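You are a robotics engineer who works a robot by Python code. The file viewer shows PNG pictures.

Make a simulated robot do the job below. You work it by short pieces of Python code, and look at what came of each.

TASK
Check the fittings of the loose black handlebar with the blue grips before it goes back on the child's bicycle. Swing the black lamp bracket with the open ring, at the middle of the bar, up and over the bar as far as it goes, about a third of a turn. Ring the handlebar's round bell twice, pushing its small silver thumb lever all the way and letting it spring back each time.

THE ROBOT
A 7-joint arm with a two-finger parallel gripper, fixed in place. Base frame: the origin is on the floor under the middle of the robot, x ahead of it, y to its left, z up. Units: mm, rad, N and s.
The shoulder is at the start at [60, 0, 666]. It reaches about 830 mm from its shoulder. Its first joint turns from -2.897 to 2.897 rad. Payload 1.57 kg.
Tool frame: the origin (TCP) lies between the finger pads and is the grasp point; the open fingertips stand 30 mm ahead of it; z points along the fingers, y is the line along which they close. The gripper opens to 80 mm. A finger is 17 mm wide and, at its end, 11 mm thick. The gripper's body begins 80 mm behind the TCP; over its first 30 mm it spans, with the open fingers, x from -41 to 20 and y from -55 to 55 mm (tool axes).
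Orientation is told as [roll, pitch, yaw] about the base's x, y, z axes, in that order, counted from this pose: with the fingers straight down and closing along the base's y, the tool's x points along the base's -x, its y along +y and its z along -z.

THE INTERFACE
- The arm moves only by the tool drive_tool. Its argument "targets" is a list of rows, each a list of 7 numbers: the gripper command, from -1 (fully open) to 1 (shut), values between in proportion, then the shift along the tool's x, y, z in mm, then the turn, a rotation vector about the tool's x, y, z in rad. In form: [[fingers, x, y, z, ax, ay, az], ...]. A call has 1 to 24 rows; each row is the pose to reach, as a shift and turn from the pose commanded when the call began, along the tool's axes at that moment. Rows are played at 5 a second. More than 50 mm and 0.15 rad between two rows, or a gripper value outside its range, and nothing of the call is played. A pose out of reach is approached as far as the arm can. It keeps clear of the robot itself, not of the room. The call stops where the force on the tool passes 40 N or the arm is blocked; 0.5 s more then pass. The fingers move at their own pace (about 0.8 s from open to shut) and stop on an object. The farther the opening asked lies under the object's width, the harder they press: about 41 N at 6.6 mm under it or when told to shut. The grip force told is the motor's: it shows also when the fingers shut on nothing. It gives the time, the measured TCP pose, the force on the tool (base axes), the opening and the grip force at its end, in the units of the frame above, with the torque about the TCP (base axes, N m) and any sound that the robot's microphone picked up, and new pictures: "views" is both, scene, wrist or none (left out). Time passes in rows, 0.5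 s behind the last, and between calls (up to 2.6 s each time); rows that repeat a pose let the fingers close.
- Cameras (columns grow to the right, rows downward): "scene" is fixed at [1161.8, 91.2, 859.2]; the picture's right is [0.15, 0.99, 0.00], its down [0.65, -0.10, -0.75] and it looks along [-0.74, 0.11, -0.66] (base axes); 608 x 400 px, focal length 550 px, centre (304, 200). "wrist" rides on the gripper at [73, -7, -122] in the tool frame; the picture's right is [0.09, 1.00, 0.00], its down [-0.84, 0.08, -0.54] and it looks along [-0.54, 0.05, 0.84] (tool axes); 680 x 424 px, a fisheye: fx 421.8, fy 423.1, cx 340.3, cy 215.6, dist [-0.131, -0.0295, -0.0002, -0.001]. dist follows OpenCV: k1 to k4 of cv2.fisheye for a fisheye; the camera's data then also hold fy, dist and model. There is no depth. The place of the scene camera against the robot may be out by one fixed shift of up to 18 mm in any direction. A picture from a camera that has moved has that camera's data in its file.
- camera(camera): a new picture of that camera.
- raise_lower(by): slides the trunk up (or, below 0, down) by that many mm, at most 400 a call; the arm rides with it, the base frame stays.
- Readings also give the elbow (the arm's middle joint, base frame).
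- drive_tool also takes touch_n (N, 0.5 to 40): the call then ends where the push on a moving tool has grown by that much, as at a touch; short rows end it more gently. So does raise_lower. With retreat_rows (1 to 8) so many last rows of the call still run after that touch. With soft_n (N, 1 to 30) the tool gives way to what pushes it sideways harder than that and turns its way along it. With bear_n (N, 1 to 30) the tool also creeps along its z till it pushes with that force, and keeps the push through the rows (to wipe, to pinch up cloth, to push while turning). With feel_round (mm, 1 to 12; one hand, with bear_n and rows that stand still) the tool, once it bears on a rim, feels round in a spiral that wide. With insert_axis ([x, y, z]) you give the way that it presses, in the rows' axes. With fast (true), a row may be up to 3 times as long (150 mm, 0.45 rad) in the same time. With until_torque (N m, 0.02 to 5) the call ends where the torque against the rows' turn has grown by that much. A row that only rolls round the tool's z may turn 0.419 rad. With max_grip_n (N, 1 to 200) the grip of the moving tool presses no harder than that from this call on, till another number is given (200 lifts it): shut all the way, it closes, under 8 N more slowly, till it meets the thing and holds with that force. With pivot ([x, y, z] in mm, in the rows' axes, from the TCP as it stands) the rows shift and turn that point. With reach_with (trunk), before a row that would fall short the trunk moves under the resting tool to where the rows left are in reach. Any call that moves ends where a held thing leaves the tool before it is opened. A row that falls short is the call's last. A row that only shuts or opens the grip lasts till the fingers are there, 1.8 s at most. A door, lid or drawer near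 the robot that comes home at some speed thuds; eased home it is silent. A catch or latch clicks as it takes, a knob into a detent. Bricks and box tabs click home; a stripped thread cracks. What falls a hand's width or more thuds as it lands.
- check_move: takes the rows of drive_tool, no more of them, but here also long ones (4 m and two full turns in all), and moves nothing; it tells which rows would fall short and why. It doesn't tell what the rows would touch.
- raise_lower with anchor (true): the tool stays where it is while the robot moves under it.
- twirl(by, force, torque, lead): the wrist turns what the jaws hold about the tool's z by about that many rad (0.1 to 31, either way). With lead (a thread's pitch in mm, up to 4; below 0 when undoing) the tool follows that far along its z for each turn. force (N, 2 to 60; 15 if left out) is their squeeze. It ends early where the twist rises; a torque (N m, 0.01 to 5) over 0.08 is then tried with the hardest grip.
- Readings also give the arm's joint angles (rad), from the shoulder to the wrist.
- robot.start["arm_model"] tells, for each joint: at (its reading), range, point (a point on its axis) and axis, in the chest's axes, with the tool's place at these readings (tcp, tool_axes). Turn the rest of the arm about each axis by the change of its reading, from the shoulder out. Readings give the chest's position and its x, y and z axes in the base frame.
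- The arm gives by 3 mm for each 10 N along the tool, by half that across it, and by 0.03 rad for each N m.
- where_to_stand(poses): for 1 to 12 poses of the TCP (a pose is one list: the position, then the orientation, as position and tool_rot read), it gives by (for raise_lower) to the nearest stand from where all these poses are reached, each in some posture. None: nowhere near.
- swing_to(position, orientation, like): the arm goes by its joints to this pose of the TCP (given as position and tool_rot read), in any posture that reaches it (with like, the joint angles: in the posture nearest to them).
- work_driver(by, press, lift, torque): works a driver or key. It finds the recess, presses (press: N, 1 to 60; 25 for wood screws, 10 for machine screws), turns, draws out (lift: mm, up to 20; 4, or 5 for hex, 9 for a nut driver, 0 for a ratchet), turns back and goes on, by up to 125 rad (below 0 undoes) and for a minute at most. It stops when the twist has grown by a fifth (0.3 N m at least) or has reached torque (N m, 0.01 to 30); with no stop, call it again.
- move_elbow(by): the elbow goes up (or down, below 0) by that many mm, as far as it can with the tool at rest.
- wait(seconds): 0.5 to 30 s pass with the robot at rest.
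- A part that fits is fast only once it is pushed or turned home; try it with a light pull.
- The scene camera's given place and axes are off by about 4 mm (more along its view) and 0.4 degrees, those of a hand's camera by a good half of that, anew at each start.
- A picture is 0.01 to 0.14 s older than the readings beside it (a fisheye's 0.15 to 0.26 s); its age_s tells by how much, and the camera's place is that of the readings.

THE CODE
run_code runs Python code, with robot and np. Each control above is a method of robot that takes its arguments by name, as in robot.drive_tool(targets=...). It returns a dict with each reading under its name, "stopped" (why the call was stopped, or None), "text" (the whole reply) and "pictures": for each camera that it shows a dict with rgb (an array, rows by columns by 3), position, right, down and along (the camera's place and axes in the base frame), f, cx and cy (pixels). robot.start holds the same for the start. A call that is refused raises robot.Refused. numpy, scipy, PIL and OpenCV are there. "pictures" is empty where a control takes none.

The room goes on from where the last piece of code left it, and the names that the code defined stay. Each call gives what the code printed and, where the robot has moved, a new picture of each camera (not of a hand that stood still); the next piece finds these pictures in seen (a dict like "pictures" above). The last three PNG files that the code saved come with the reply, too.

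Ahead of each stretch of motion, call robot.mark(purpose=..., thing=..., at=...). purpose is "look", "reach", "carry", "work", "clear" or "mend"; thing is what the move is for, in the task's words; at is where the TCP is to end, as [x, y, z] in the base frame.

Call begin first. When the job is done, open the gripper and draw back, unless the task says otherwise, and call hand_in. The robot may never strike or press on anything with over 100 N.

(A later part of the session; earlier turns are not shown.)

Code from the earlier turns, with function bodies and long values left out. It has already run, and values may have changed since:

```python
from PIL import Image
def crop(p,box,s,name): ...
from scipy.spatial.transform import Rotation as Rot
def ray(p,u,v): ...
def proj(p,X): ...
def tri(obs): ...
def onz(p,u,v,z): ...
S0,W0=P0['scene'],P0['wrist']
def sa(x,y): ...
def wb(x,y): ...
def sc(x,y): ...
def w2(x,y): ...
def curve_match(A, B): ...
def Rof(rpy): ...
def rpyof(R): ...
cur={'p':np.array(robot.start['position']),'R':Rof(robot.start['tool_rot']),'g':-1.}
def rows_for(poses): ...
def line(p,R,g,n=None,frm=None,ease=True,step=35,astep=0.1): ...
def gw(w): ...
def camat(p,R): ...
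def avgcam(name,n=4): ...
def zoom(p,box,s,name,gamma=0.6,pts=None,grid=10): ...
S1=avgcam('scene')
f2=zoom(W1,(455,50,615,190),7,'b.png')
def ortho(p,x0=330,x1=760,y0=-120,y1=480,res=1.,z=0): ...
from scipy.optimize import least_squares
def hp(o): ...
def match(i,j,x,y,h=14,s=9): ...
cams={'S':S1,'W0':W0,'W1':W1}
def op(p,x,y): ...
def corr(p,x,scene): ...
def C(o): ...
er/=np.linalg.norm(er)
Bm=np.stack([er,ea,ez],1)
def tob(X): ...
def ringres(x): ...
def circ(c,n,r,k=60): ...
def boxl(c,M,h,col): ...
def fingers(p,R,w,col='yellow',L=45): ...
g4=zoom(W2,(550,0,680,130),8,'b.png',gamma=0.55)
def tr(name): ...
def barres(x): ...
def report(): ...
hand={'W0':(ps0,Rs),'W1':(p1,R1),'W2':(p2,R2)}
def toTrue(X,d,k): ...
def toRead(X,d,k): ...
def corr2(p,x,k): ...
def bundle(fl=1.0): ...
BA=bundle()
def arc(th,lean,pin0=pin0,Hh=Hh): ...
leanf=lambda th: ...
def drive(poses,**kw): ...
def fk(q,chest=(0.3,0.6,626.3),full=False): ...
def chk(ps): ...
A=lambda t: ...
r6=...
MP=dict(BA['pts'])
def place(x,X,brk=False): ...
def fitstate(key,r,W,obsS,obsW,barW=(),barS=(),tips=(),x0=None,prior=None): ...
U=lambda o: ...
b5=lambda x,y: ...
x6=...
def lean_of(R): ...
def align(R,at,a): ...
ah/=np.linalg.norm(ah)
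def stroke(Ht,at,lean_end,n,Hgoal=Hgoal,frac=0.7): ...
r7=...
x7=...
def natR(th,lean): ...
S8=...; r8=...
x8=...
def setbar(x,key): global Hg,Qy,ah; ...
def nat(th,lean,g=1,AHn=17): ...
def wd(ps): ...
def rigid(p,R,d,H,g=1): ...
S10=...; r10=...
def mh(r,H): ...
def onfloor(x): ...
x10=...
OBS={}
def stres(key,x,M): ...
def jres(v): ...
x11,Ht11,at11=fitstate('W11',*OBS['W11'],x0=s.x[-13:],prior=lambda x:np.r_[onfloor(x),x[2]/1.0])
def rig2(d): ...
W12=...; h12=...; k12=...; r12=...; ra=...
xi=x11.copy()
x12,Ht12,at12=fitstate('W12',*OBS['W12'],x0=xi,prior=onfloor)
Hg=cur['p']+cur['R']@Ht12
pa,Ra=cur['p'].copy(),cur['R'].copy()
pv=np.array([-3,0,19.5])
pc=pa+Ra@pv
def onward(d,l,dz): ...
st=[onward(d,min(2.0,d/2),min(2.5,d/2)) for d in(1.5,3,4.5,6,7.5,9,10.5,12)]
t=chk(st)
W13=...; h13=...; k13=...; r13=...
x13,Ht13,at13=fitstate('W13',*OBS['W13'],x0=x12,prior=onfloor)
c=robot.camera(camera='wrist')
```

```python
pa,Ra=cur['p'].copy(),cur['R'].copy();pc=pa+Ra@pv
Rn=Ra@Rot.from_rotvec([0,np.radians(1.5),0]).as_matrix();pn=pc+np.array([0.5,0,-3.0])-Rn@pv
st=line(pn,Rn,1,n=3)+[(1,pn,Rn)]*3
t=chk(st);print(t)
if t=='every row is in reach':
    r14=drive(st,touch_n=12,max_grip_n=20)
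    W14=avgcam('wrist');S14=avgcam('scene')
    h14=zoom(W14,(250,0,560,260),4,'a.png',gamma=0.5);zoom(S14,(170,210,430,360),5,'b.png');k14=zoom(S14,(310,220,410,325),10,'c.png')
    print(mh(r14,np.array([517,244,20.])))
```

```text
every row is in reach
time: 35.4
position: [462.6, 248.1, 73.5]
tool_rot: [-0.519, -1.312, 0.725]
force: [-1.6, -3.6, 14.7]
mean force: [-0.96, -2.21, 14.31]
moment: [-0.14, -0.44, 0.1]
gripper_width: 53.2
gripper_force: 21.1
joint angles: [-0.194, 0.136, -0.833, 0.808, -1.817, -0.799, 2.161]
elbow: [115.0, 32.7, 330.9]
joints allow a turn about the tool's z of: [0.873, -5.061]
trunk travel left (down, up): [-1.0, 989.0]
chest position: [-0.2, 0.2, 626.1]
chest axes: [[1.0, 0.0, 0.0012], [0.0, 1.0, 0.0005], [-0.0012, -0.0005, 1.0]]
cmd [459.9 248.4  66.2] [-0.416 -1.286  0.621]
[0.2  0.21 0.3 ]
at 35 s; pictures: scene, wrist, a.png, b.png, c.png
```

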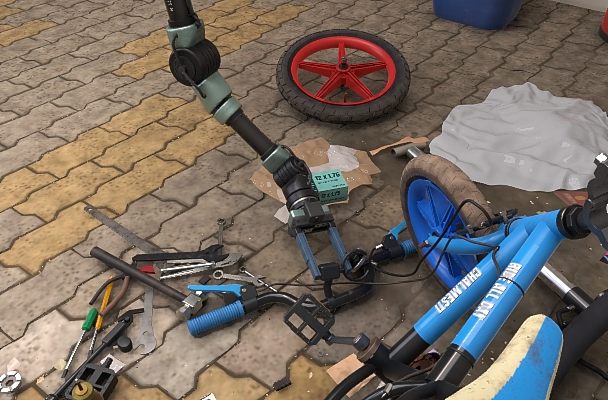

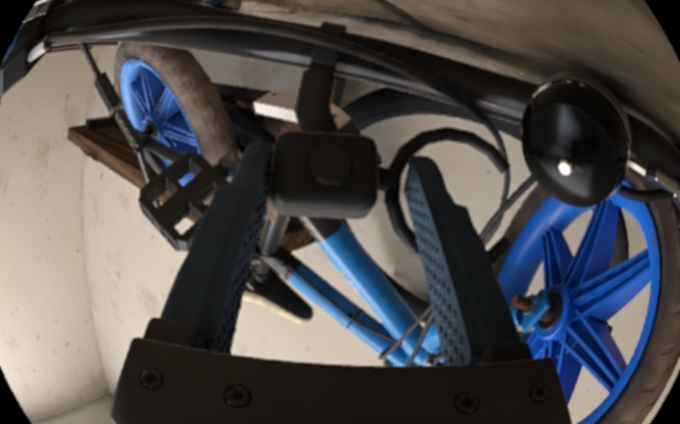

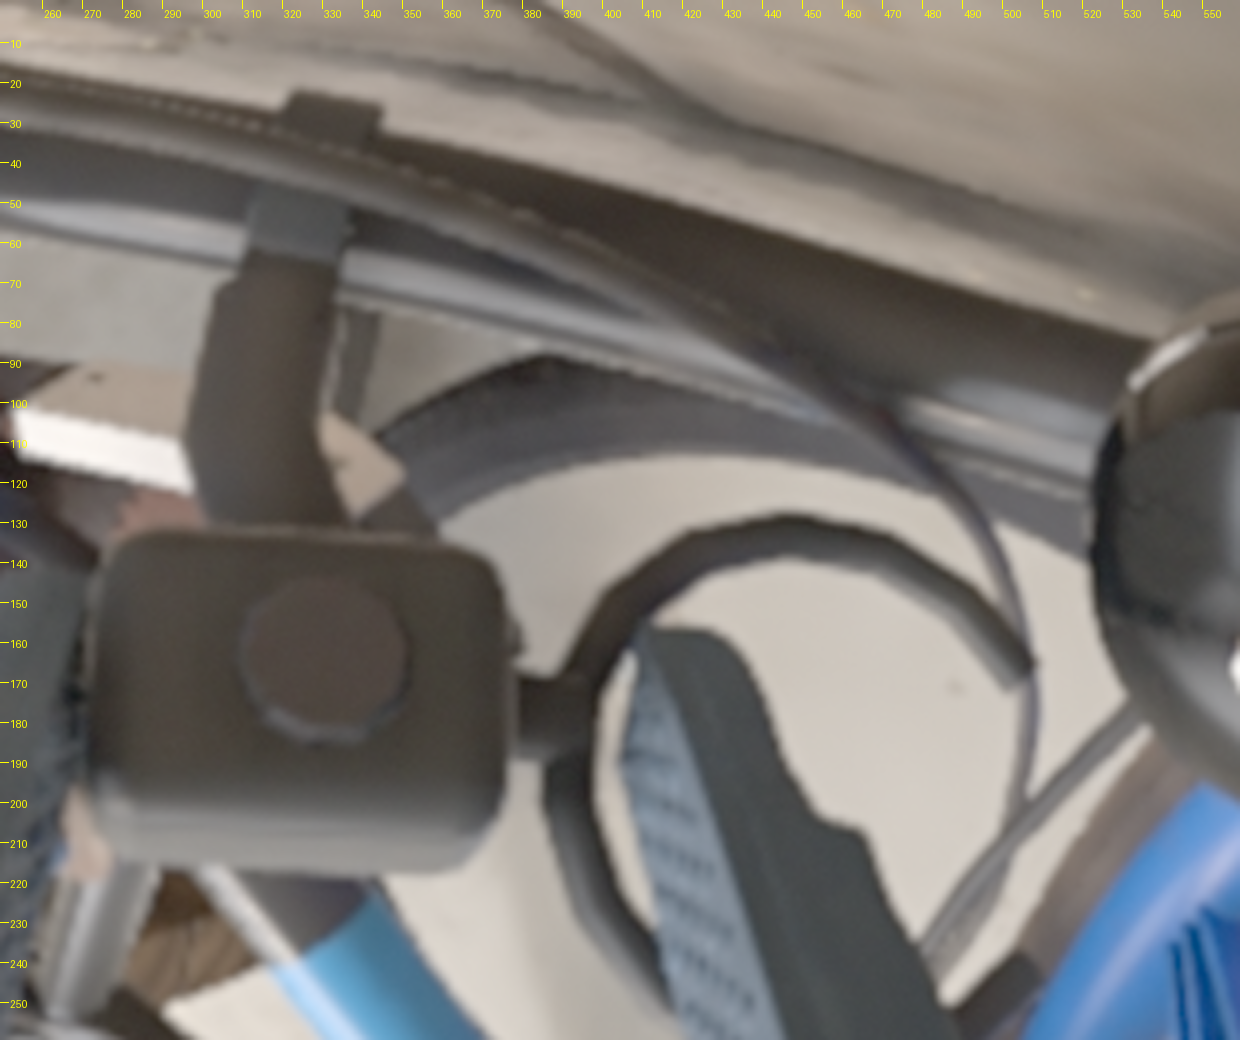

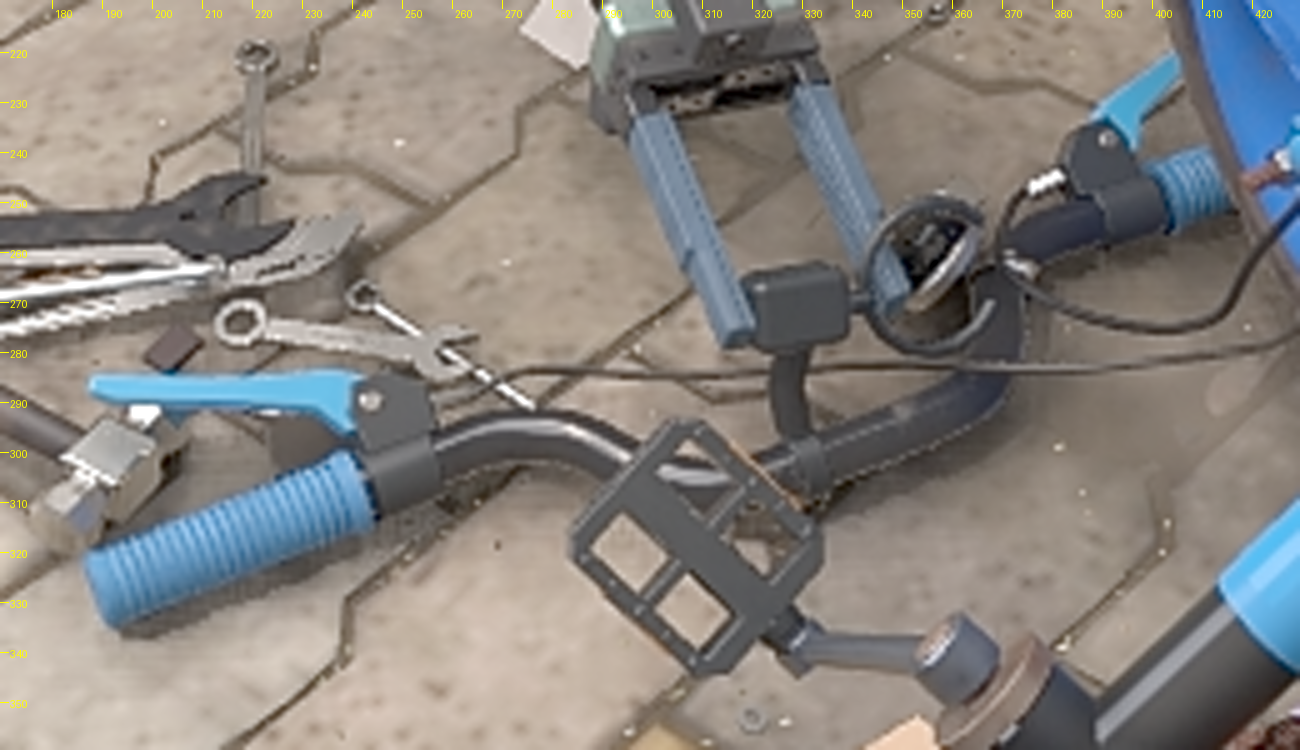

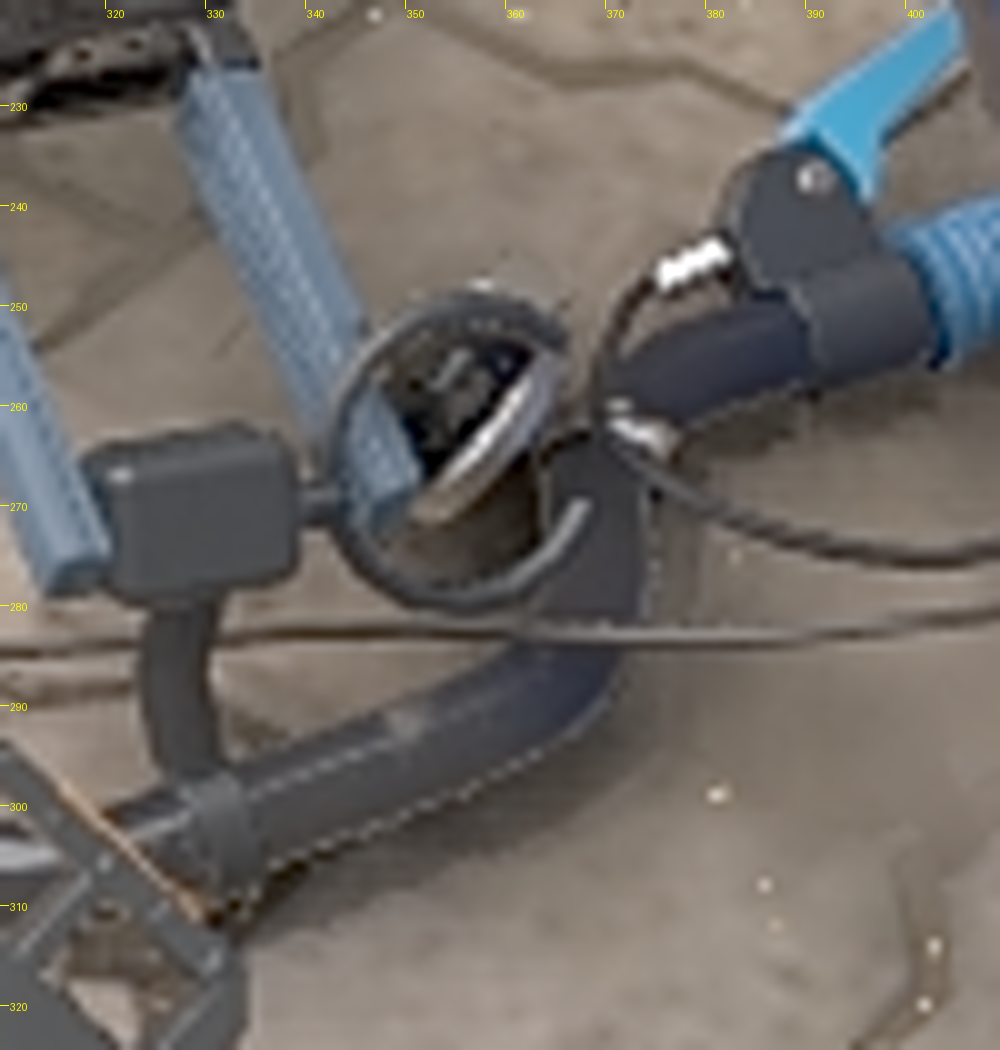

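```python
pn=cur['p']-2.2*er
st=line(pn,cur['R'],1,n=2)+[(1,pn,cur['R'])]*3
r15=drive(st)
W15=avgcam('wrist');S15=avgcam('scene')
h15=zoom(W15,(250,0,560,260),4,'a.png',gamma=0.5);zoom(S15,(170,210,430,360),5,'b.png');k15=zoom(S15,(310,220,410,325),10,'c.png')
print(mh(r15,np.array([517,244,20.])))
```

```text
time: 36.4
position: [462.5, 248.1, 73.5]
tool_rot: [-0.517, -1.31, 0.72]
force: [3.4, -2.1, 13.1]
mean force: [3.22, -1.72, 12.85]
moment: [-0.22, -0.48, -0.25]
gripper_width: 53.2
gripper_force: 21.5
joint angles: [-0.194, 0.136, -0.833, 0.81, -1.817, -0.799, 2.161]
elbow: [115.0, 32.7, 330.9]
joints allow a turn about the tool's z of: [0.873, -5.061]
trunk travel left (down, up): [-1.0, 989.0]
chest position: [-0.2, 0.3, 626.1]
chest axes: [[1.0, 0.0, 0.0012], [0.0, 1.0, 0.0004], [-0.0012, -0.0004, 1.0]]
cmd [457.8 247.6  66.2] [-0.416 -1.286  0.621]
[ 0.1   0.41 -0.15]
at 36 s; pictures: scene, wrist, a.png, b.png, c.png
```

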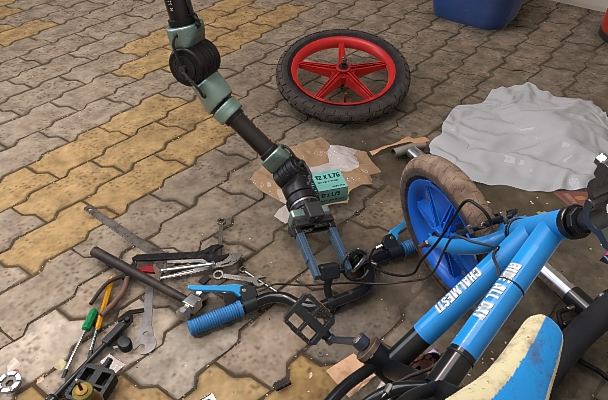

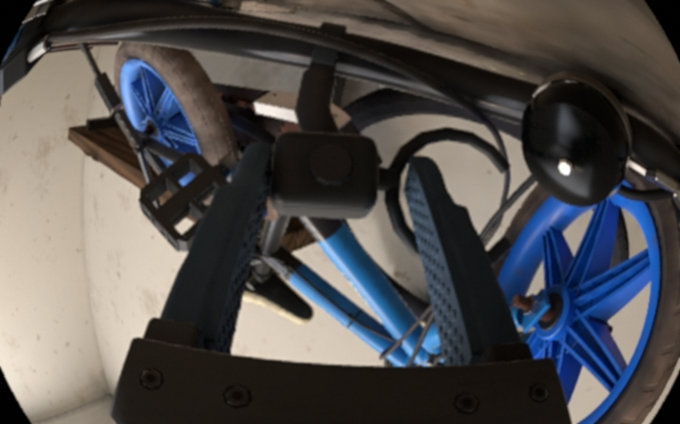

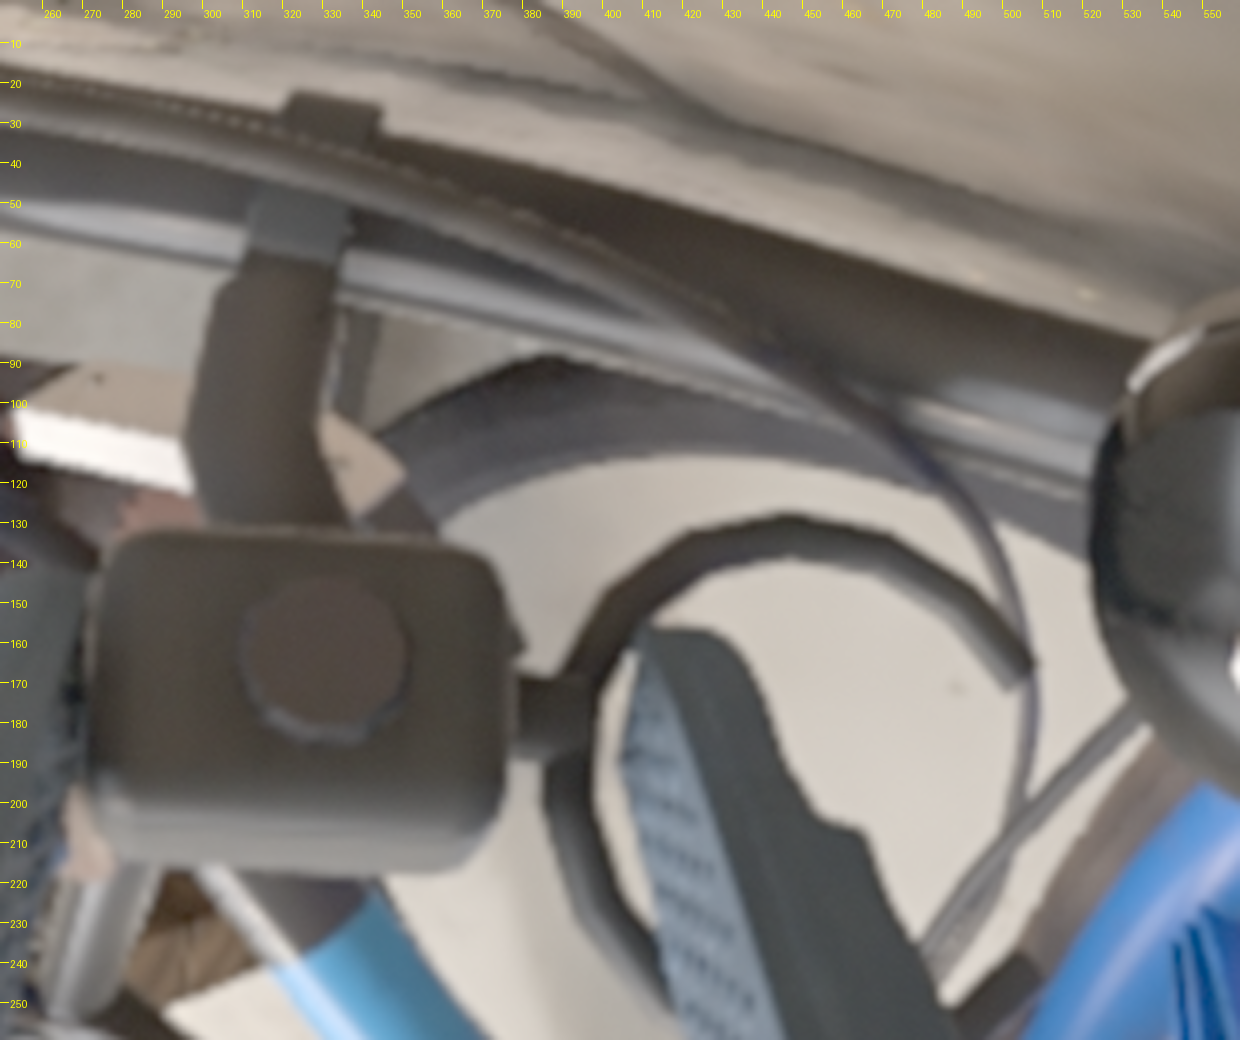

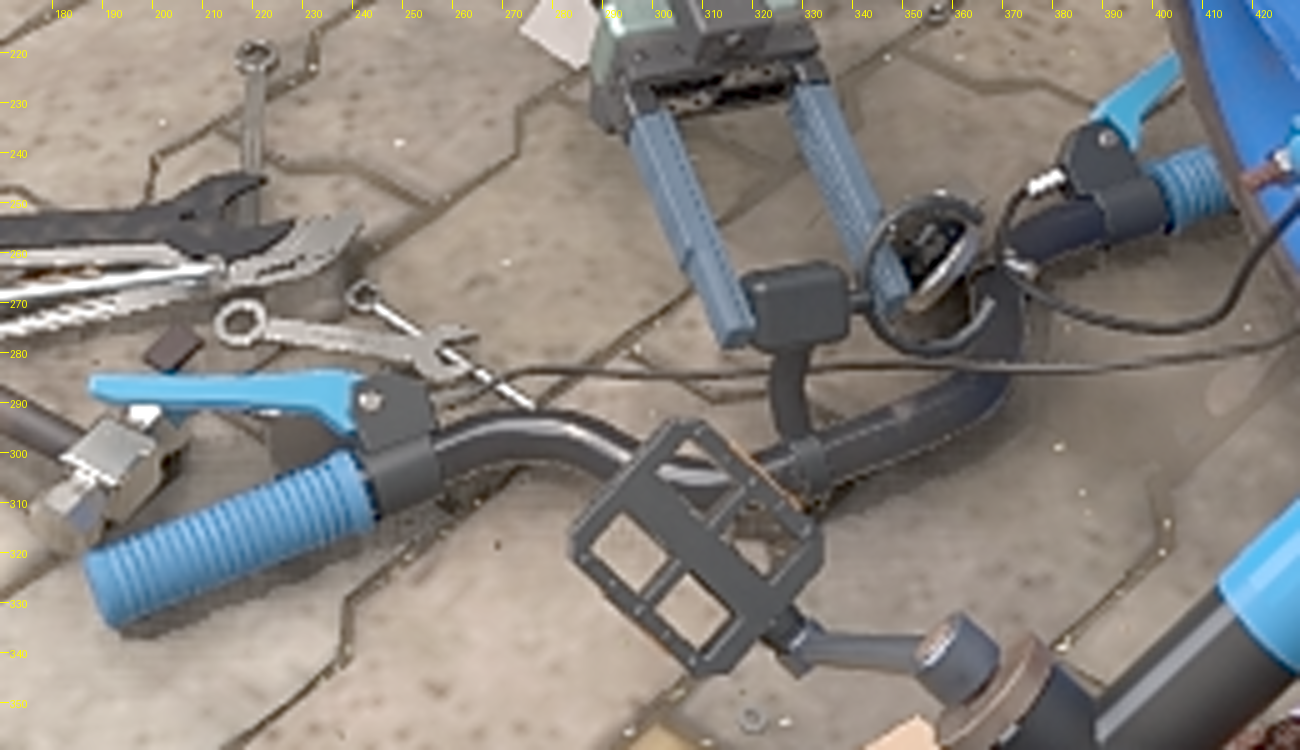

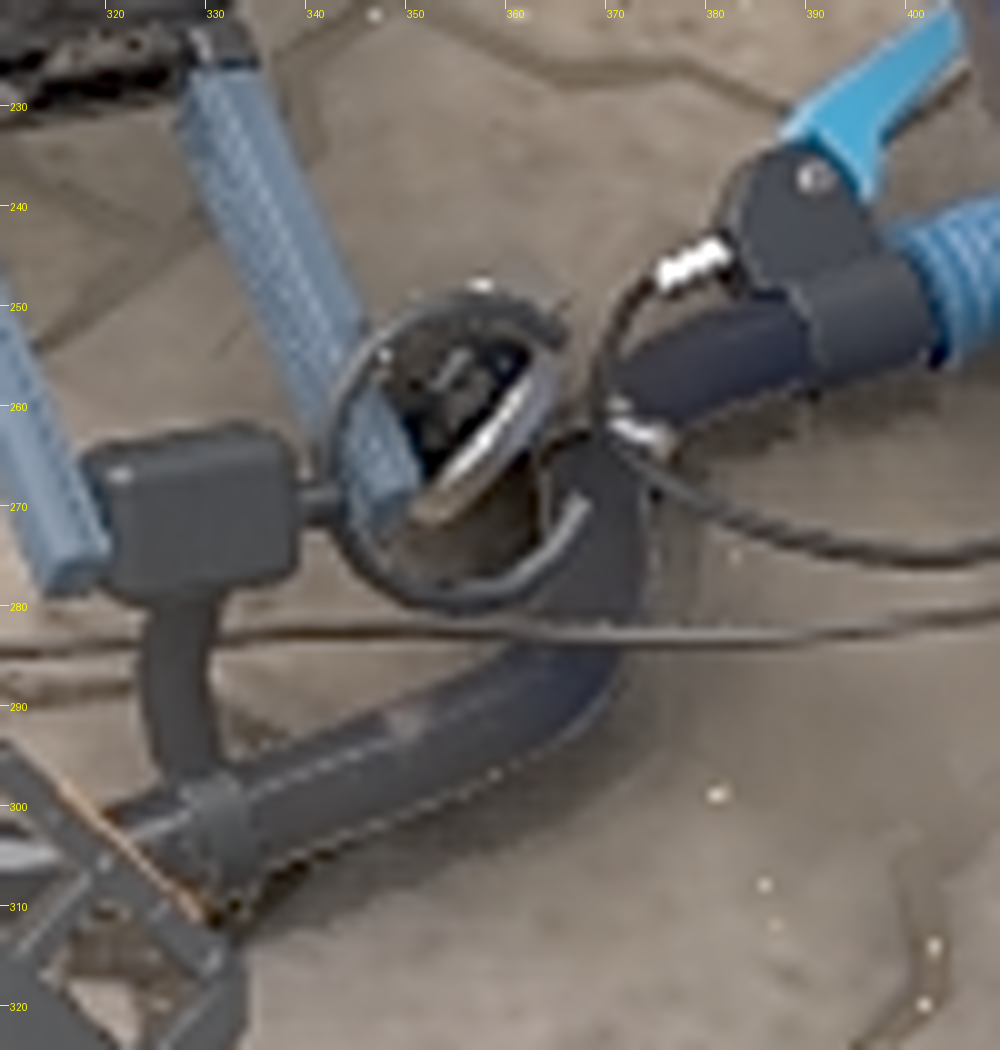

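```python
m12=zoom(W12,(520,45,680,215),6,'a.png',gamma=0.5);m15=zoom(W15,(510,60,680,230),6,'b.png',gamma=0.5)
n1=zoom(S1,(335,238,380,278),16,'t1.png');n8=zoom(S8,(335,238,380,278),16,'t2.png');n0=zoom(W0,(575,78,620,118),16,'t3.png');n10=zoom(S10,(335,238,380,278),16,'t4.png')
im=Image.new('RGB',(1440,1280))
for i in range(4):im.paste(Image.open(f't{i+1}.png'),(720*(i%2),640*(i//2)))
import os
for i in range(4):os.remove(f't{i+1}.png')
im.save('c.png')
```

```text
at 36 s; pictures: a.png, b.png, c.png
```

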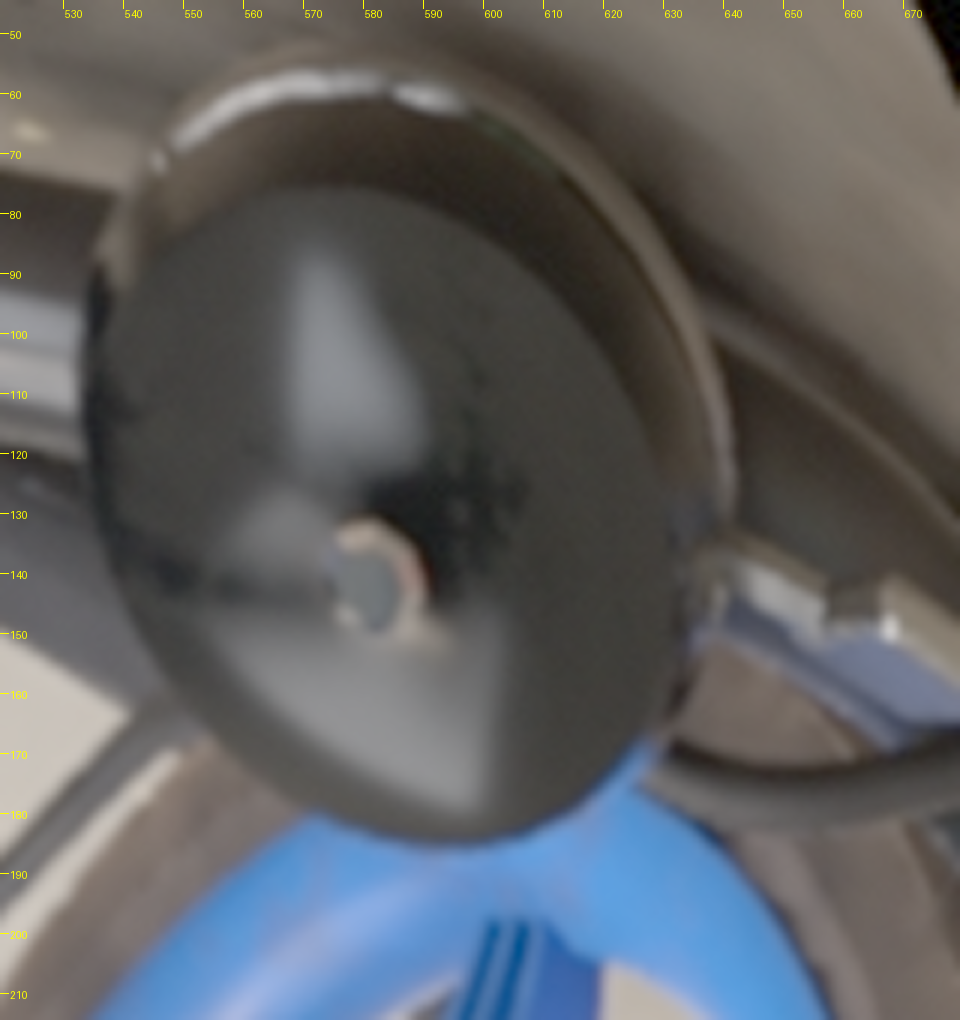

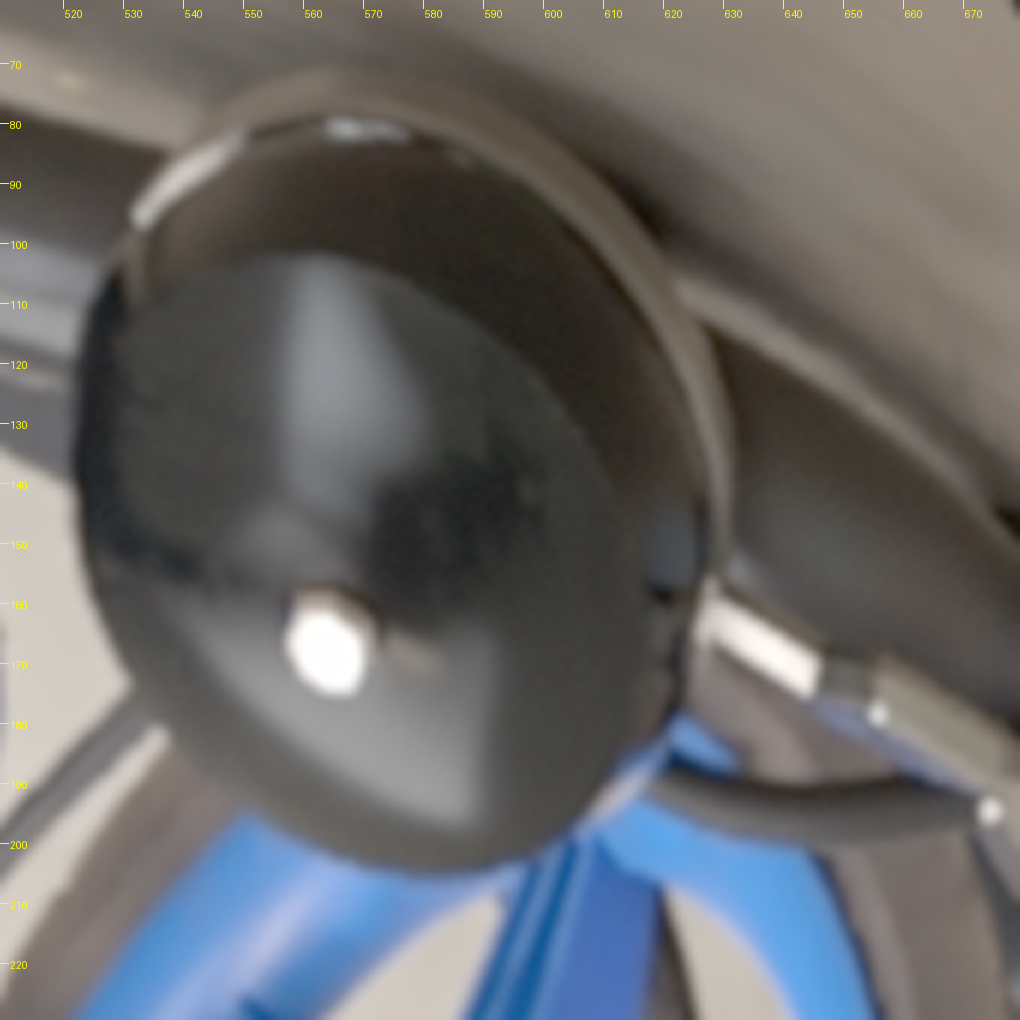

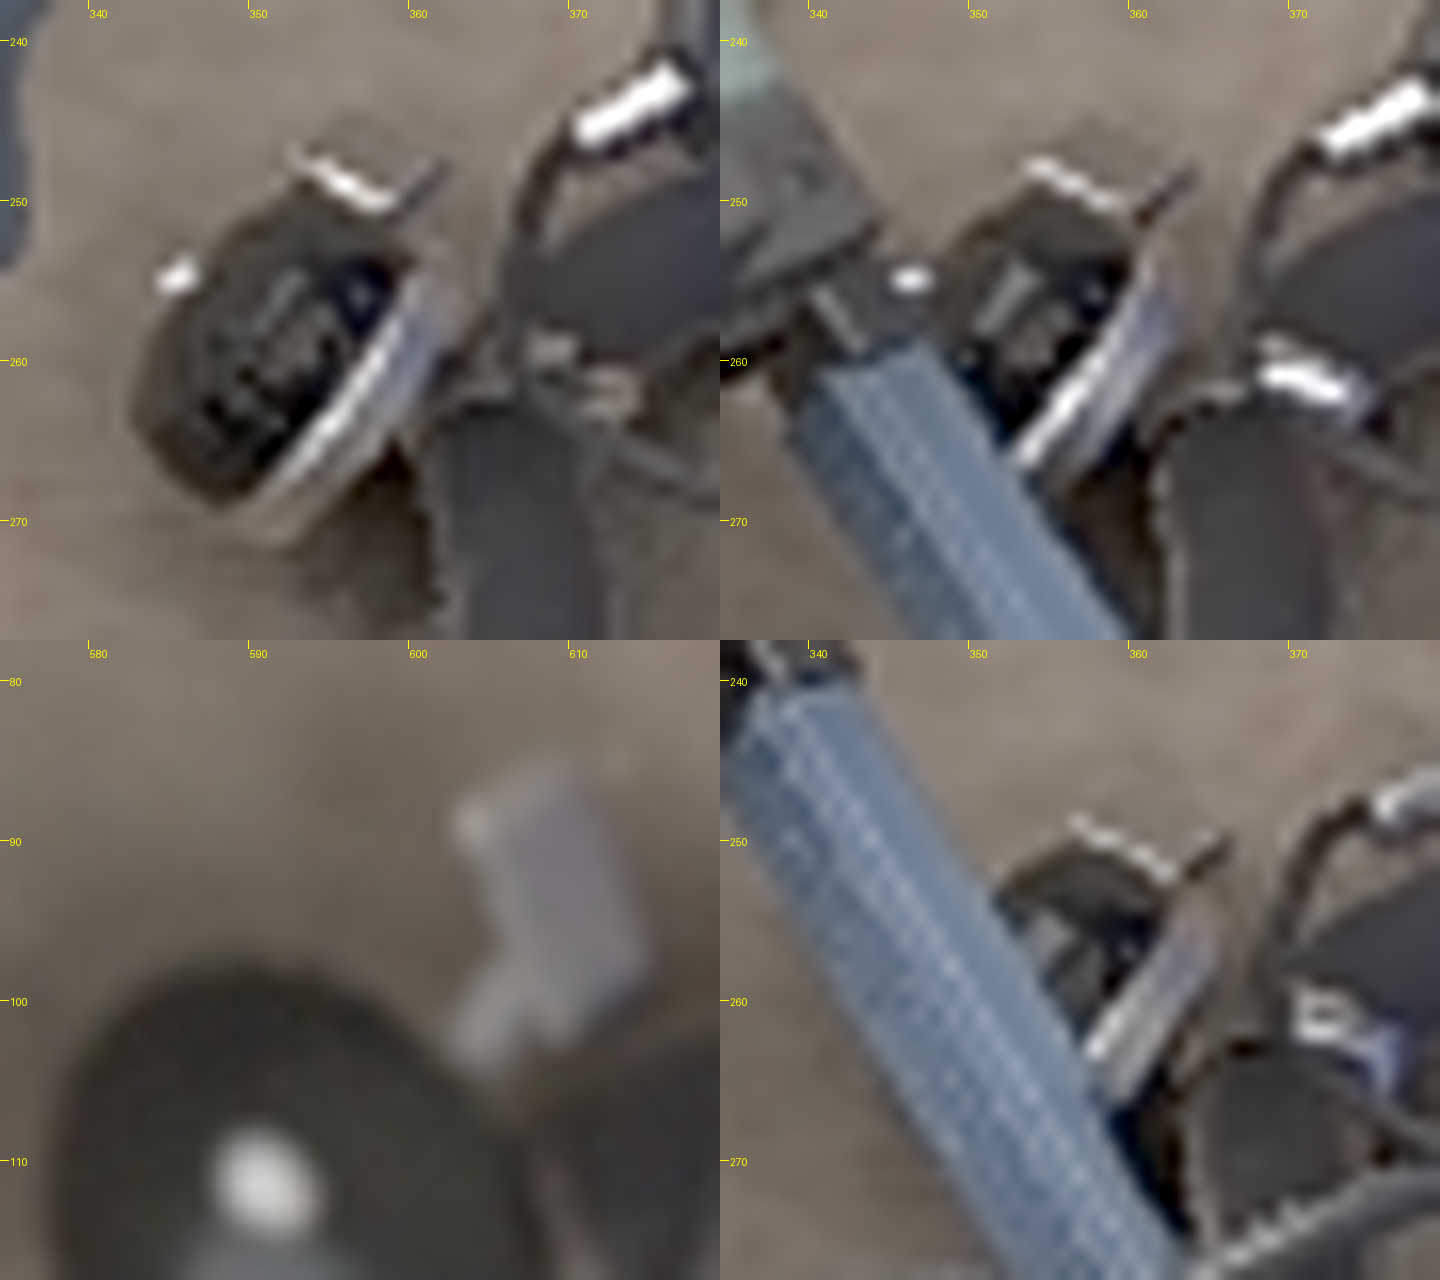

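```python
cS,cW0,cW1,cW2=[corr2(cams[k],BA,k) for k in ('S','W0','W1','W2')]
def tomodel(c,x):
    q=dict(c);Q=Rot.from_rotvec(-x[3:6]).as_matrix()
    q['position']=Q@(c['position']-MP['clamp']-x[:3])+MP['clamp']
    for a in('right','down','along'):q[a]=Q@c[a]
    return q
cor={'A':[(cW1,*U(f2(618,155))),(cW0,*U(n0(485,178))),(cS,*U(n1(352,118))),(cW2,*U(g4(903,228)))],
     'B':[(cW1,*U(f2(722,150))),(cW0,*U(n0(565,130))),(cS,*U(n1(443,158)))],
     'C':[(cW1,*U(f2(744,330))),(cW0,*U(n0(645,325))),(cS,*U(n1(388,205))),(cW2,*U(g4(985,432)))],
     'D':[(cW1,*U(f2(634,338))),(cW0,*U(n0(555,400))),(cS,*U(n1(298,155))),(cW2,*U(g4(897,370)))]}
PC={}
for k,v in cor.items():PC[k],e=tri(v);print(k,PC[k],e)
print('arm root',tri([(cW1,*U(f2(560,342))),(cW0,*U(n0(470,420)))]),'arm end',tri([(cW1,*U(f2(612,295))),(cW0,*U(n0(505,345)))]))
OBS['W12'][3]['belltop']=U(m12(372,582));OBS['W13'][3]['belltop']=np.array([566.5,170.5])
x12,_,_=fitstate('W12',*OBS['W12'],x0=x12,prior=onfloor)
x13,_,_=fitstate('W13',*OBS['W13'],x0=x13,prior=onfloor)
c12=tomodel(corr2(W12,BA,'W12'),x12)
print('pad in W12',(proj(c12,list(PC.values()))-[520,45]+.5)*6)
rim=[(cW1,*U(f2(*q))) for q in[(125,575),(175,645),(250,697),(350,712),(450,688),(530,625),(580,535),(588,440),(560,350),(510,280)]]+[(cW2,*U(g4(*q))) for q in[(165,100),(195,250),(280,420),(400,575),(540,690),(690,735),(810,705)]]+[(cS,*U(n1(*q))) for q in[(245,510),(330,430),(390,345),(420,275)]]+[(c12,*U(m12(*q))) for q in[(110,240),(190,120),(320,70),(470,95),(600,190),(690,330),(728,480)]]
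rr=[ray(*o) for o in rim]
def bellres(x):
    n=MP['belltop']-x[:3];n/=np.linalg.norm(n);P=circ(x[:3],n,x[3],720);out=[]
    for o,d in rr:
        v=P-o;out.append(np.linalg.norm(v-np.outer(v@d,d),axis=1).min())
    return out
s=least_squares(bellres,[428,308,24,23.]);BL=s.x;bn=MP['belltop']-BL[:3];print('bell centre',BL.round(1),'height',np.linalg.norm(bn),'res',np.round(s.fun,1));bn/=np.linalg.norm(bn);print('axis',bn)
Pm=np.mean(list(PC.values()),0);e1=(PC['A']+PC['B']-PC['C']-PC['D'])/2;e2=(PC['B']+PC['C']-PC['A']-PC['D'])/2;pn_=np.cross(e2,e1);pn_/=np.linalg.norm(pn_)
v=Pm-BL[:3];print('pad',Pm,'e1',e1,np.linalg.norm(e1),'e2',e2,np.linalg.norm(e2),'normal',pn_,'axial',v@bn,'radial',v-bn*(v@bn),np.linalg.norm(v-bn*(v@bn)),'tangent',np.cross(bn,v)/np.linalg.norm(np.cross(bn,v)))
```

```text
A [386.8 320.2  25.4] [3.1, 1.9, 5.9, 2.1]
B [380.4 336.4  12.7] [2.6, 1.8, 2.8]
C [393.  331.5  28.5] [3.3, 2.7, 7.1, 1.4]
D [399.8 315.5  39. ] [3.0, 2.0, 2.5, 3.9]
arm root (array([405.3, 325.8,  19.3]), [0.1, 0.1]) arm end (array([398.4, 325.6,  22.2]), [0.3, 0.3])
W12 shift(r,a,z) [-1.6 -1.3 -0.9] rot deg (r,a,z) [-0.1  0.3 -4.7] hinge 115.6 +- 1.0 hand err [-0.38  -0.21   1.129 -0.001  0.012 -0.001]
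 res [-0.3 -0.2  0.9  0.2  0.  -0.1  0.6  1.2  1.   1.  -0.7  0.2  0.7  0.8
 -3.4 -2.2  0.7 -1.2 -3.3 -1.3  0.9  1.  -0.8  1.7 -0.3  0.5  0.4 -0.1
  0.8 -0.3 -6.5  0.2  1.1  2.   1.5  1.5  1.3  0.3 -0.7 -0.4 -0.6]
 hinge as read [519.6 244.2  23.9] in tool [43.3 -9.7 58.7] [-0.112  0.992 -0.061]
W13 shift(r,a,z) [-5.4 -0.7 -4.8] rot deg (r,a,z) [ 0.1  3.5 -5.2] hinge 126.2 +- 0.9 hand err [-0.737 -0.324  1.212 -0.006  0.003  0.002]
 res [-0.6 -0.3  1.  -0.6 -1.2  0.3  0.8  0.8  0.8 -0.2 -0.8 -0.3  0.6  1.3
 -1.1 -0.6  0.  -1.  -3.3 -0.8  0.5  0.8 -0.8  1.1  0.7  0.9  1.  -0.1
  0.1  0.9 -6.2 -0.5  1.9  0.8  1.   1.2  1.3  0.2 -1.   0.3 -0.4]
 hinge as read [515.3 243.3  18. ] in tool [44.9 -8.6 61.5] [-0.118  0.99  -0.072]
pad in W12 [[877.87522814 652.9268265 ]
 [992.34104745 559.00862244]
 [848.43522951 713.33428436]
 [676.50995605 794.22587403]]
bell centre [423.9 309.8  25.6  23.1] height 20.71822157401146 res [0.1 0.5 0.9 0.6 0.2 0.3 0.7 1.  1.2 1.  0.1 0.4 0.3 0.4 0.4 0.2 0.7 1.1
 1.2 0.6 0.2 1.9 1.7 0.7 0.8 1.9 2.3 2.2]
axis [-0.3483678  -0.75981476  0.5489275 ]
pad [390.  325.9  26.4] e1 [-12.8   4.8 -14.7] 20.074112682756347 e2 [ -6.6  16.1 -11.6] 20.9124364912365 normal [-0.7054606   0.20058016  0.67977418] axial -0.021484784517693322 radial [-33.87401864  16.10420916   0.79354493] 37.51565546015453 tangent [-0.251708   -0.48827442 -0.83560228]
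at 36 s; pictures: none, as the robot has not moved
```

```python
cor={'D':[(cW1,*U(f2(618,155))),(cW0,*U(n0(485,178))),(cS,*U(n1(298,155))),(cW2,*U(g4(903,228)))],
     'A':[(cW1,*U(f2(722,150))),(cW0,*U(n0(565,130))),(cS,*U(n1(352,118)))],
     'B':[(cW1,*U(f2(744,330))),(cW0,*U(n0(645,325))),(cS,*U(n1(443,158))),(cW2,*U(g4(985,432)))],
     'C':[(cW1,*U(f2(634,338))),(cW0,*U(n0(555,400))),(cS,*U(n1(388,205))),(cW2,*U(g4(897,370)))]}
for k,v in cor.items():PC[k],e=tri(v);print(k,PC[k],e)
print('pad in W12',list(PC),((proj(c12,list(PC.values()))-[520,45]+.5)*6).round())
rr=[ray(*o) for o in rim[:21]]
s=least_squares(bellres,[428,308,24,23.]);BL=s.x;bn=MP['belltop']-BL[:3];print('bell centre',BL.round(1),'height',np.linalg.norm(bn),'res',np.round(s.fun,1));bn/=np.linalg.norm(bn);print('axis',bn)
Pm=np.mean(list(PC.values()),0);e1=(PC['A']+PC['B']-PC['C']-PC['D'])/2;e2=(PC['B']+PC['C']-PC['A']-PC['D'])/2;pn_=np.cross(e2,e1);pn_/=np.linalg.norm(pn_)
v=Pm-BL[:3];print('pad',Pm,'e1',e1,np.linalg.norm(e1),'e2',e2,np.linalg.norm(e2),e2/np.linalg.norm(e2),'normal',pn_,'axial',v@bn,'radial',v-bn*(v@bn),np.linalg.norm(v-bn*(v@bn)),'tangent',np.cross(bn,v)/np.linalg.norm(np.cross(bn,v)))
for a in(-40,-20,0,20,30,40,50,60):print(a,[(BL[:3]+Rot.from_rotvec(bn*np.radians(a)).apply(q-BL[:3])).round(1).tolist() for q in(Pm,PC['A'],PC['B'])])
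```

```text
D [387.8 316.8  26.5] [1.2, 0.8, 0.3, 2.0]
A [380.4 325.5  24.9] [0.8, 0.7, 0.2]
B [391.9 335.   27.7] [0.7, 0.2, 0.4, 0.6]
C [400.1 325.8  28.5] [0.5, 0.5, 0.3, 0.7]
pad in W12 ['A', 'B', 'C', 'D'] [[957. 702.]
 [872. 719.]
 [754. 656.]
 [853. 651.]]
bell centre [424.6 309.4  25.9  22.9] height 20.543022513182652 res [0.7 0.  0.7 0.5 0.4 0.  0.1 0.2 0.1 0.4 0.2 0.1 0.1 0.1 0.3 0.3 0.4 0.4
 0.3 0.1 0.2]
axis [-0.38869932 -0.74715856  0.53913535]
pad [390.05  325.775  26.9  ] e1 [-7.8   8.95 -1.2 ] 11.9324138379458 e2 [11.9   9.25  2.4 ] 15.262126326301969 [0.77970787 0.60607544 0.15725201] normal [-0.17935032 -0.02444185  0.9834816 ] axial 1.728605373365274 radial [-33.91212393  17.68019149   0.05246719] 38.244268505690656 tangent [-0.25026541 -0.47753119 -0.84221802]
-40 [[404.1, 333.4, 47.6], [395.4, 336.5, 51.0], [409.8, 340.9, 48.7]]
-20 [[395.4, 331.0, 37.9], [385.7, 332.6, 38.6], [399.2, 339.5, 39.2]]
0 [[390.0, 325.8, 26.9], [380.4, 325.5, 24.9], [391.9, 335.0, 27.7]]
20 [[388.8, 318.5, 15.9], [380.2, 316.0, 11.7], [388.8, 327.9, 15.6]]
30 [[389.8, 314.3, 10.8], [382.1, 310.8, 5.7], [389.0, 323.6, 9.9]]
40 [[391.8, 309.9, 6.2], [385.2, 305.3, 0.4], [390.3, 319.1, 4.5]]
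50 [[394.8, 305.5, 2.2], [389.5, 299.9, -4.0], [392.8, 314.3, -0.3]]
60 [[398.7, 301.1, -1.0], [394.8, 294.7, -7.4], [396.2, 309.5, -4.5]]
at 36 s; pictures: none, as the robot has not moved
```

```python
cw12=corr2(W12,BA,'W12')
wo=[(cS,*U(sc(*q))) for q in[(500,238),(450,250),(432,310),(445,400),(480,500),(540,600),(600,665),(560,285),(610,350),(660,420),(710,540)]]+[(cw12,*q) for q in[(500,262),(520,220),(570,183),(630,180),(655,210),(667,260),(660,330),(635,385),(595,420)]]+[(cW1,*q) for q in[(540,345),(560,295),(600,247),(640,230),(670,240)]]
wr=[ray(*o) for o in wo]
def wres(x):
    P=circ(x[:3],[x[4],1,x[5]],x[3],1500);out=[]
    for o,d in wr:
        v=P-o;out.append(np.linalg.norm(v-np.outer(v@d,d),axis=1).min())
    return out
s=least_squares(wres,[505,440,146,110,0,0],diff_step=1e-3,x_scale=[10,10,10,10,.1,.1]);WH=s.x;print(WH.round(2),np.round(s.fun,0))
wn=np.array([WH[4],1,WH[5]]);wn/=np.linalg.norm(wn)
xb=x13.copy();xb[2]=-2;xb[3:6]=Bm@np.radians([0,1.5,-5.2])
Qb=Rot.from_rotvec(xb[3:6]).as_matrix();Pw=place(xb,Pm);Bw=place(xb,BL[:3]);bw=Qb@bn
u=Pw-Bw;u-=bw*(u@bw);u[2]=0;u/=np.linalg.norm(u);w=np.cross([0,0,1],u);print(Pw,Bw,u,w)
zt=-(np.array([0,0,1.])+np.tan(np.radians(14))*u+np.tan(np.radians(9))*w);zt/=np.linalg.norm(zt)
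yt=u-zt*(u@zt);yt/=np.linalg.norm(yt);Rb=np.stack([np.cross(yt,zt),yt,zt],1);print(rpyof(Rb))
hov=Pw+np.array([0,0,24.])-30*zt
for n,q in[('body',(-20,55,-80)),('body2',(-41,55,-110)),('wrist',(-45,45,-225))]:print(n,((WH[:3]-(hov-[0,0,40]+Rb@q))@wn).round())
pm,Rm=np.array(r15['position']),cur['R'];go=gw(66)
ps=[(1,pm+[-0.5,0,-1.5],Rm),(go,pm+[-0.5,0,-1.0],Rm),(go,pm-1*Rm[:,2],Rm),(go,pm-8*Rm[:,2],Rm),(go,pm-22*Rm[:,2],Rm)]
tip0=pm-22*Rm[:,2]+30*Rm[:,2];tip3=hov+30*zt;tip1=tip0-45*Rm[:,2];tip2=tip3+np.array([-5,-20,45.]);rv=Rot.from_matrix(Rm.T@Rb).as_rotvec();N=14
for i in range(1,N+1):
    s_=i/N;e=0.5*s_+0.5*(3*s_*s_-2*s_**3);b=s_*(1.3-0.3*s_)
    tp=(1-b)**3*tip0+3*b*(1-b)**2*tip1+3*b*b*(1-b)*tip2+b**3*tip3;R=Rm@Rot.from_rotvec(rv*e).as_matrix()
    ps.append((float(np.interp(i,[2,8],[go,1])),tp-30*R[:,2],R));print(tp.round(),camat(tp-30*R[:,2],R)['position'].round())
print(np.linalg.norm(rv),wd(ps[-1]),wd((0,hov-[0,0,45],Rb)));print(chk(ps+[(1,hov-[0,0,45],Rb)]))
```

```text
[504.6  444.81 147.67 116.13  -0.25   0.18] [2. 0. 0. 0. 1. 0. 3. 0. 1. 1. 1. 0. 4. 5. 2. 0. 1. 3. 3. 6. 0. 4. 2. 0.
 1.]
[393.19721625 334.60249316  27.08052007] [426.11719515 315.1279452   25.45906363] [-0.84093582  0.54113487  0.        ] [-0.54113487 -0.84093582  0.        ]
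[-0.24145403 -0.15707963  0.99901027]
body 26.0
body2 4.0
wrist -18.0
[459. 249.  75.] [298. 199.  52.]
[448. 252.  77.] [288. 197.  65.]
[438. 258.  80.] [279. 197.  80.]
[429. 265.  82.] [273. 199.  96.]
[421. 273.  82.] [269. 203. 112.]
[414. 282.  82.] [268. 208. 128.]
[408. 291.  82.] [269. 215. 143.]
[403. 299.  80.] [273. 222. 157.]
[399. 307.  77.] [279. 231. 169.]
[396. 315.  73.] [286. 239. 178.]
[394. 321.  69.] [294. 248. 184.]
[393. 327.  64.] [302. 257. 188.]
[393. 331.  58.] [310. 264. 190.]
[393. 335.  51.] [317. 270. 188.]
1.2332076062174133 537.8257211506993 566.6210063333091
every row is in reach
at 36 s; pictures: scene, wrist
```

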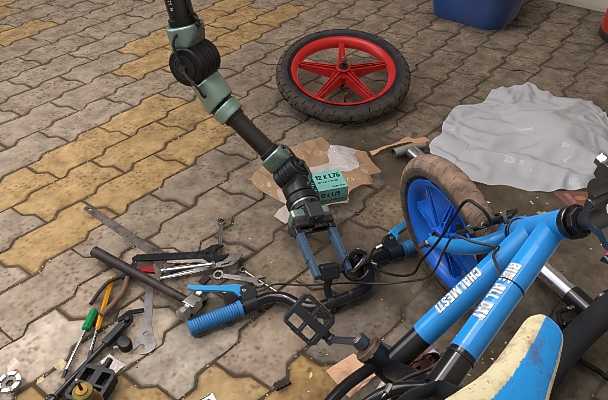

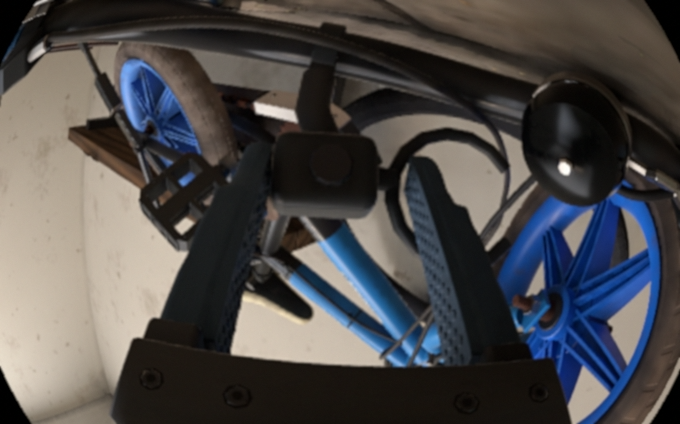

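```python
sil=[(cS,*U(sc(*q))) for q in[(402,270),(412,200),(450,155),(520,137),(600,170),(680,245),(415,400),(470,535),(550,660)]]+[(cW1,*q) for q in[(535,330),(555,262),(585,218),(630,195),(675,190)]]+[(cW2,*q) for q in[(545,290),(580,225),(625,185),(670,172)]]+[(cW0,*U(wb(*q))) for q in[(1045,305),(960,375),(900,500),(865,750)]]+[(cw12,*q) for q in[(668,370),(640,418)]]
sr=[ray(*o) for o in sil]
def tres(x):
    P=circ(x[:3],[x[4],1,x[5]],x[3],1500);out=[]
    for o,d in sr:
        v=P-o;out.append(np.linalg.norm(v-np.outer(v@d,d),axis=1).min()-x[6])
    return out+[(x[6]-22)/2,(x[2]-x[3]*0.99-x[6])/2]
s=least_squares(tres,[502,457,150,131,-.25,.18,22],diff_step=1e-3,x_scale=[10,10,10,10,.1,.1,5]);TY=s.x;print(TY.round(2),np.round(s.fun,0))
TP=circ(TY[:3],[TY[4],1,TY[5]],TY[3],300)
hull=[(x,y,z) for x in(-20,20) for y in np.linspace(-55,55,9) for z in(-80,-100,-125)]+[(-41,y,z) for y in(-25,0,25) for z in(-80,-100,-125)]+[(r_*np.cos(a),r_*np.sin(a),z) for z,r_ in((-135,40),(-160,40),(-190,42),(-225,52),(-255,45)) for a in np.linspace(0,6.28,16)]
hull=np.array(hull)
def clear(p,R):
    X=p+hull@R.T;D=np.linalg.norm(X[:,None]-TP[None],axis=2).min(1)-TY[6];return D.min().round(),hull[D.argmin()].round()
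def bellR(lu,lw):
    zt=-(np.array([0,0,1.])+np.tan(np.radians(lu))*u+np.tan(np.radians(lw))*w);zt/=np.linalg.norm(zt)
    yt=u-zt*(u@zt);yt/=np.linalg.norm(yt);return np.stack([np.cross(yt,zt),yt,zt],1)
for lu in(8,14):
    for lw in(9,15,20,25):
        R=bellR(lu,lw);print(lu,lw,[clear(Pw+[0,0,h]-30*R[:,2],R) for h in(24,0)])
```

```text
[497.73 454.84 157.02 140.29  -0.3    0.07   6.66] [-2.  1.  0.  1.  0. -0. -2. -3. -1. -0.  9.  8. -1.  0. -1. -6. -4. -3.
  5.  0.  0. -3. -1. -3. -8.  6.]
8 9 [(np.float64(32.0), array([ -41.,   25., -100.])), (np.float64(33.0), array([ -41.,   25., -100.]))]
8 15 [(np.float64(41.0), array([-41.,  25., -80.])), (np.float64(43.0), array([-41.,  25., -80.]))]
8 20 [(np.float64(49.0), array([-41.,  25., -80.])), (np.float64(51.0), array([-41.,  25., -80.]))]
8 25 [(np.float64(58.0), array([-41.,  25., -80.])), (np.float64(60.0), array([-41.,  25., -80.]))]
14 9 [(np.float64(25.0), array([ -41.,   25., -100.])), (np.float64(25.0), array([ -41.,   25., -100.]))]
14 15 [(np.float64(35.0), array([-41.,  25., -80.])), (np.float64(37.0), array([-41.,  25., -80.]))]
14 20 [(np.float64(44.0), array([-41.,  25., -80.])), (np.float64(46.0), array([-41.,  25., -80.]))]
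14 25 [(np.float64(53.0), array([-41.,  25., -80.])), (np.float64(55.0), array([-41.,  25., -80.]))]
at 36 s; pictures: none, as the robot has not moved
```

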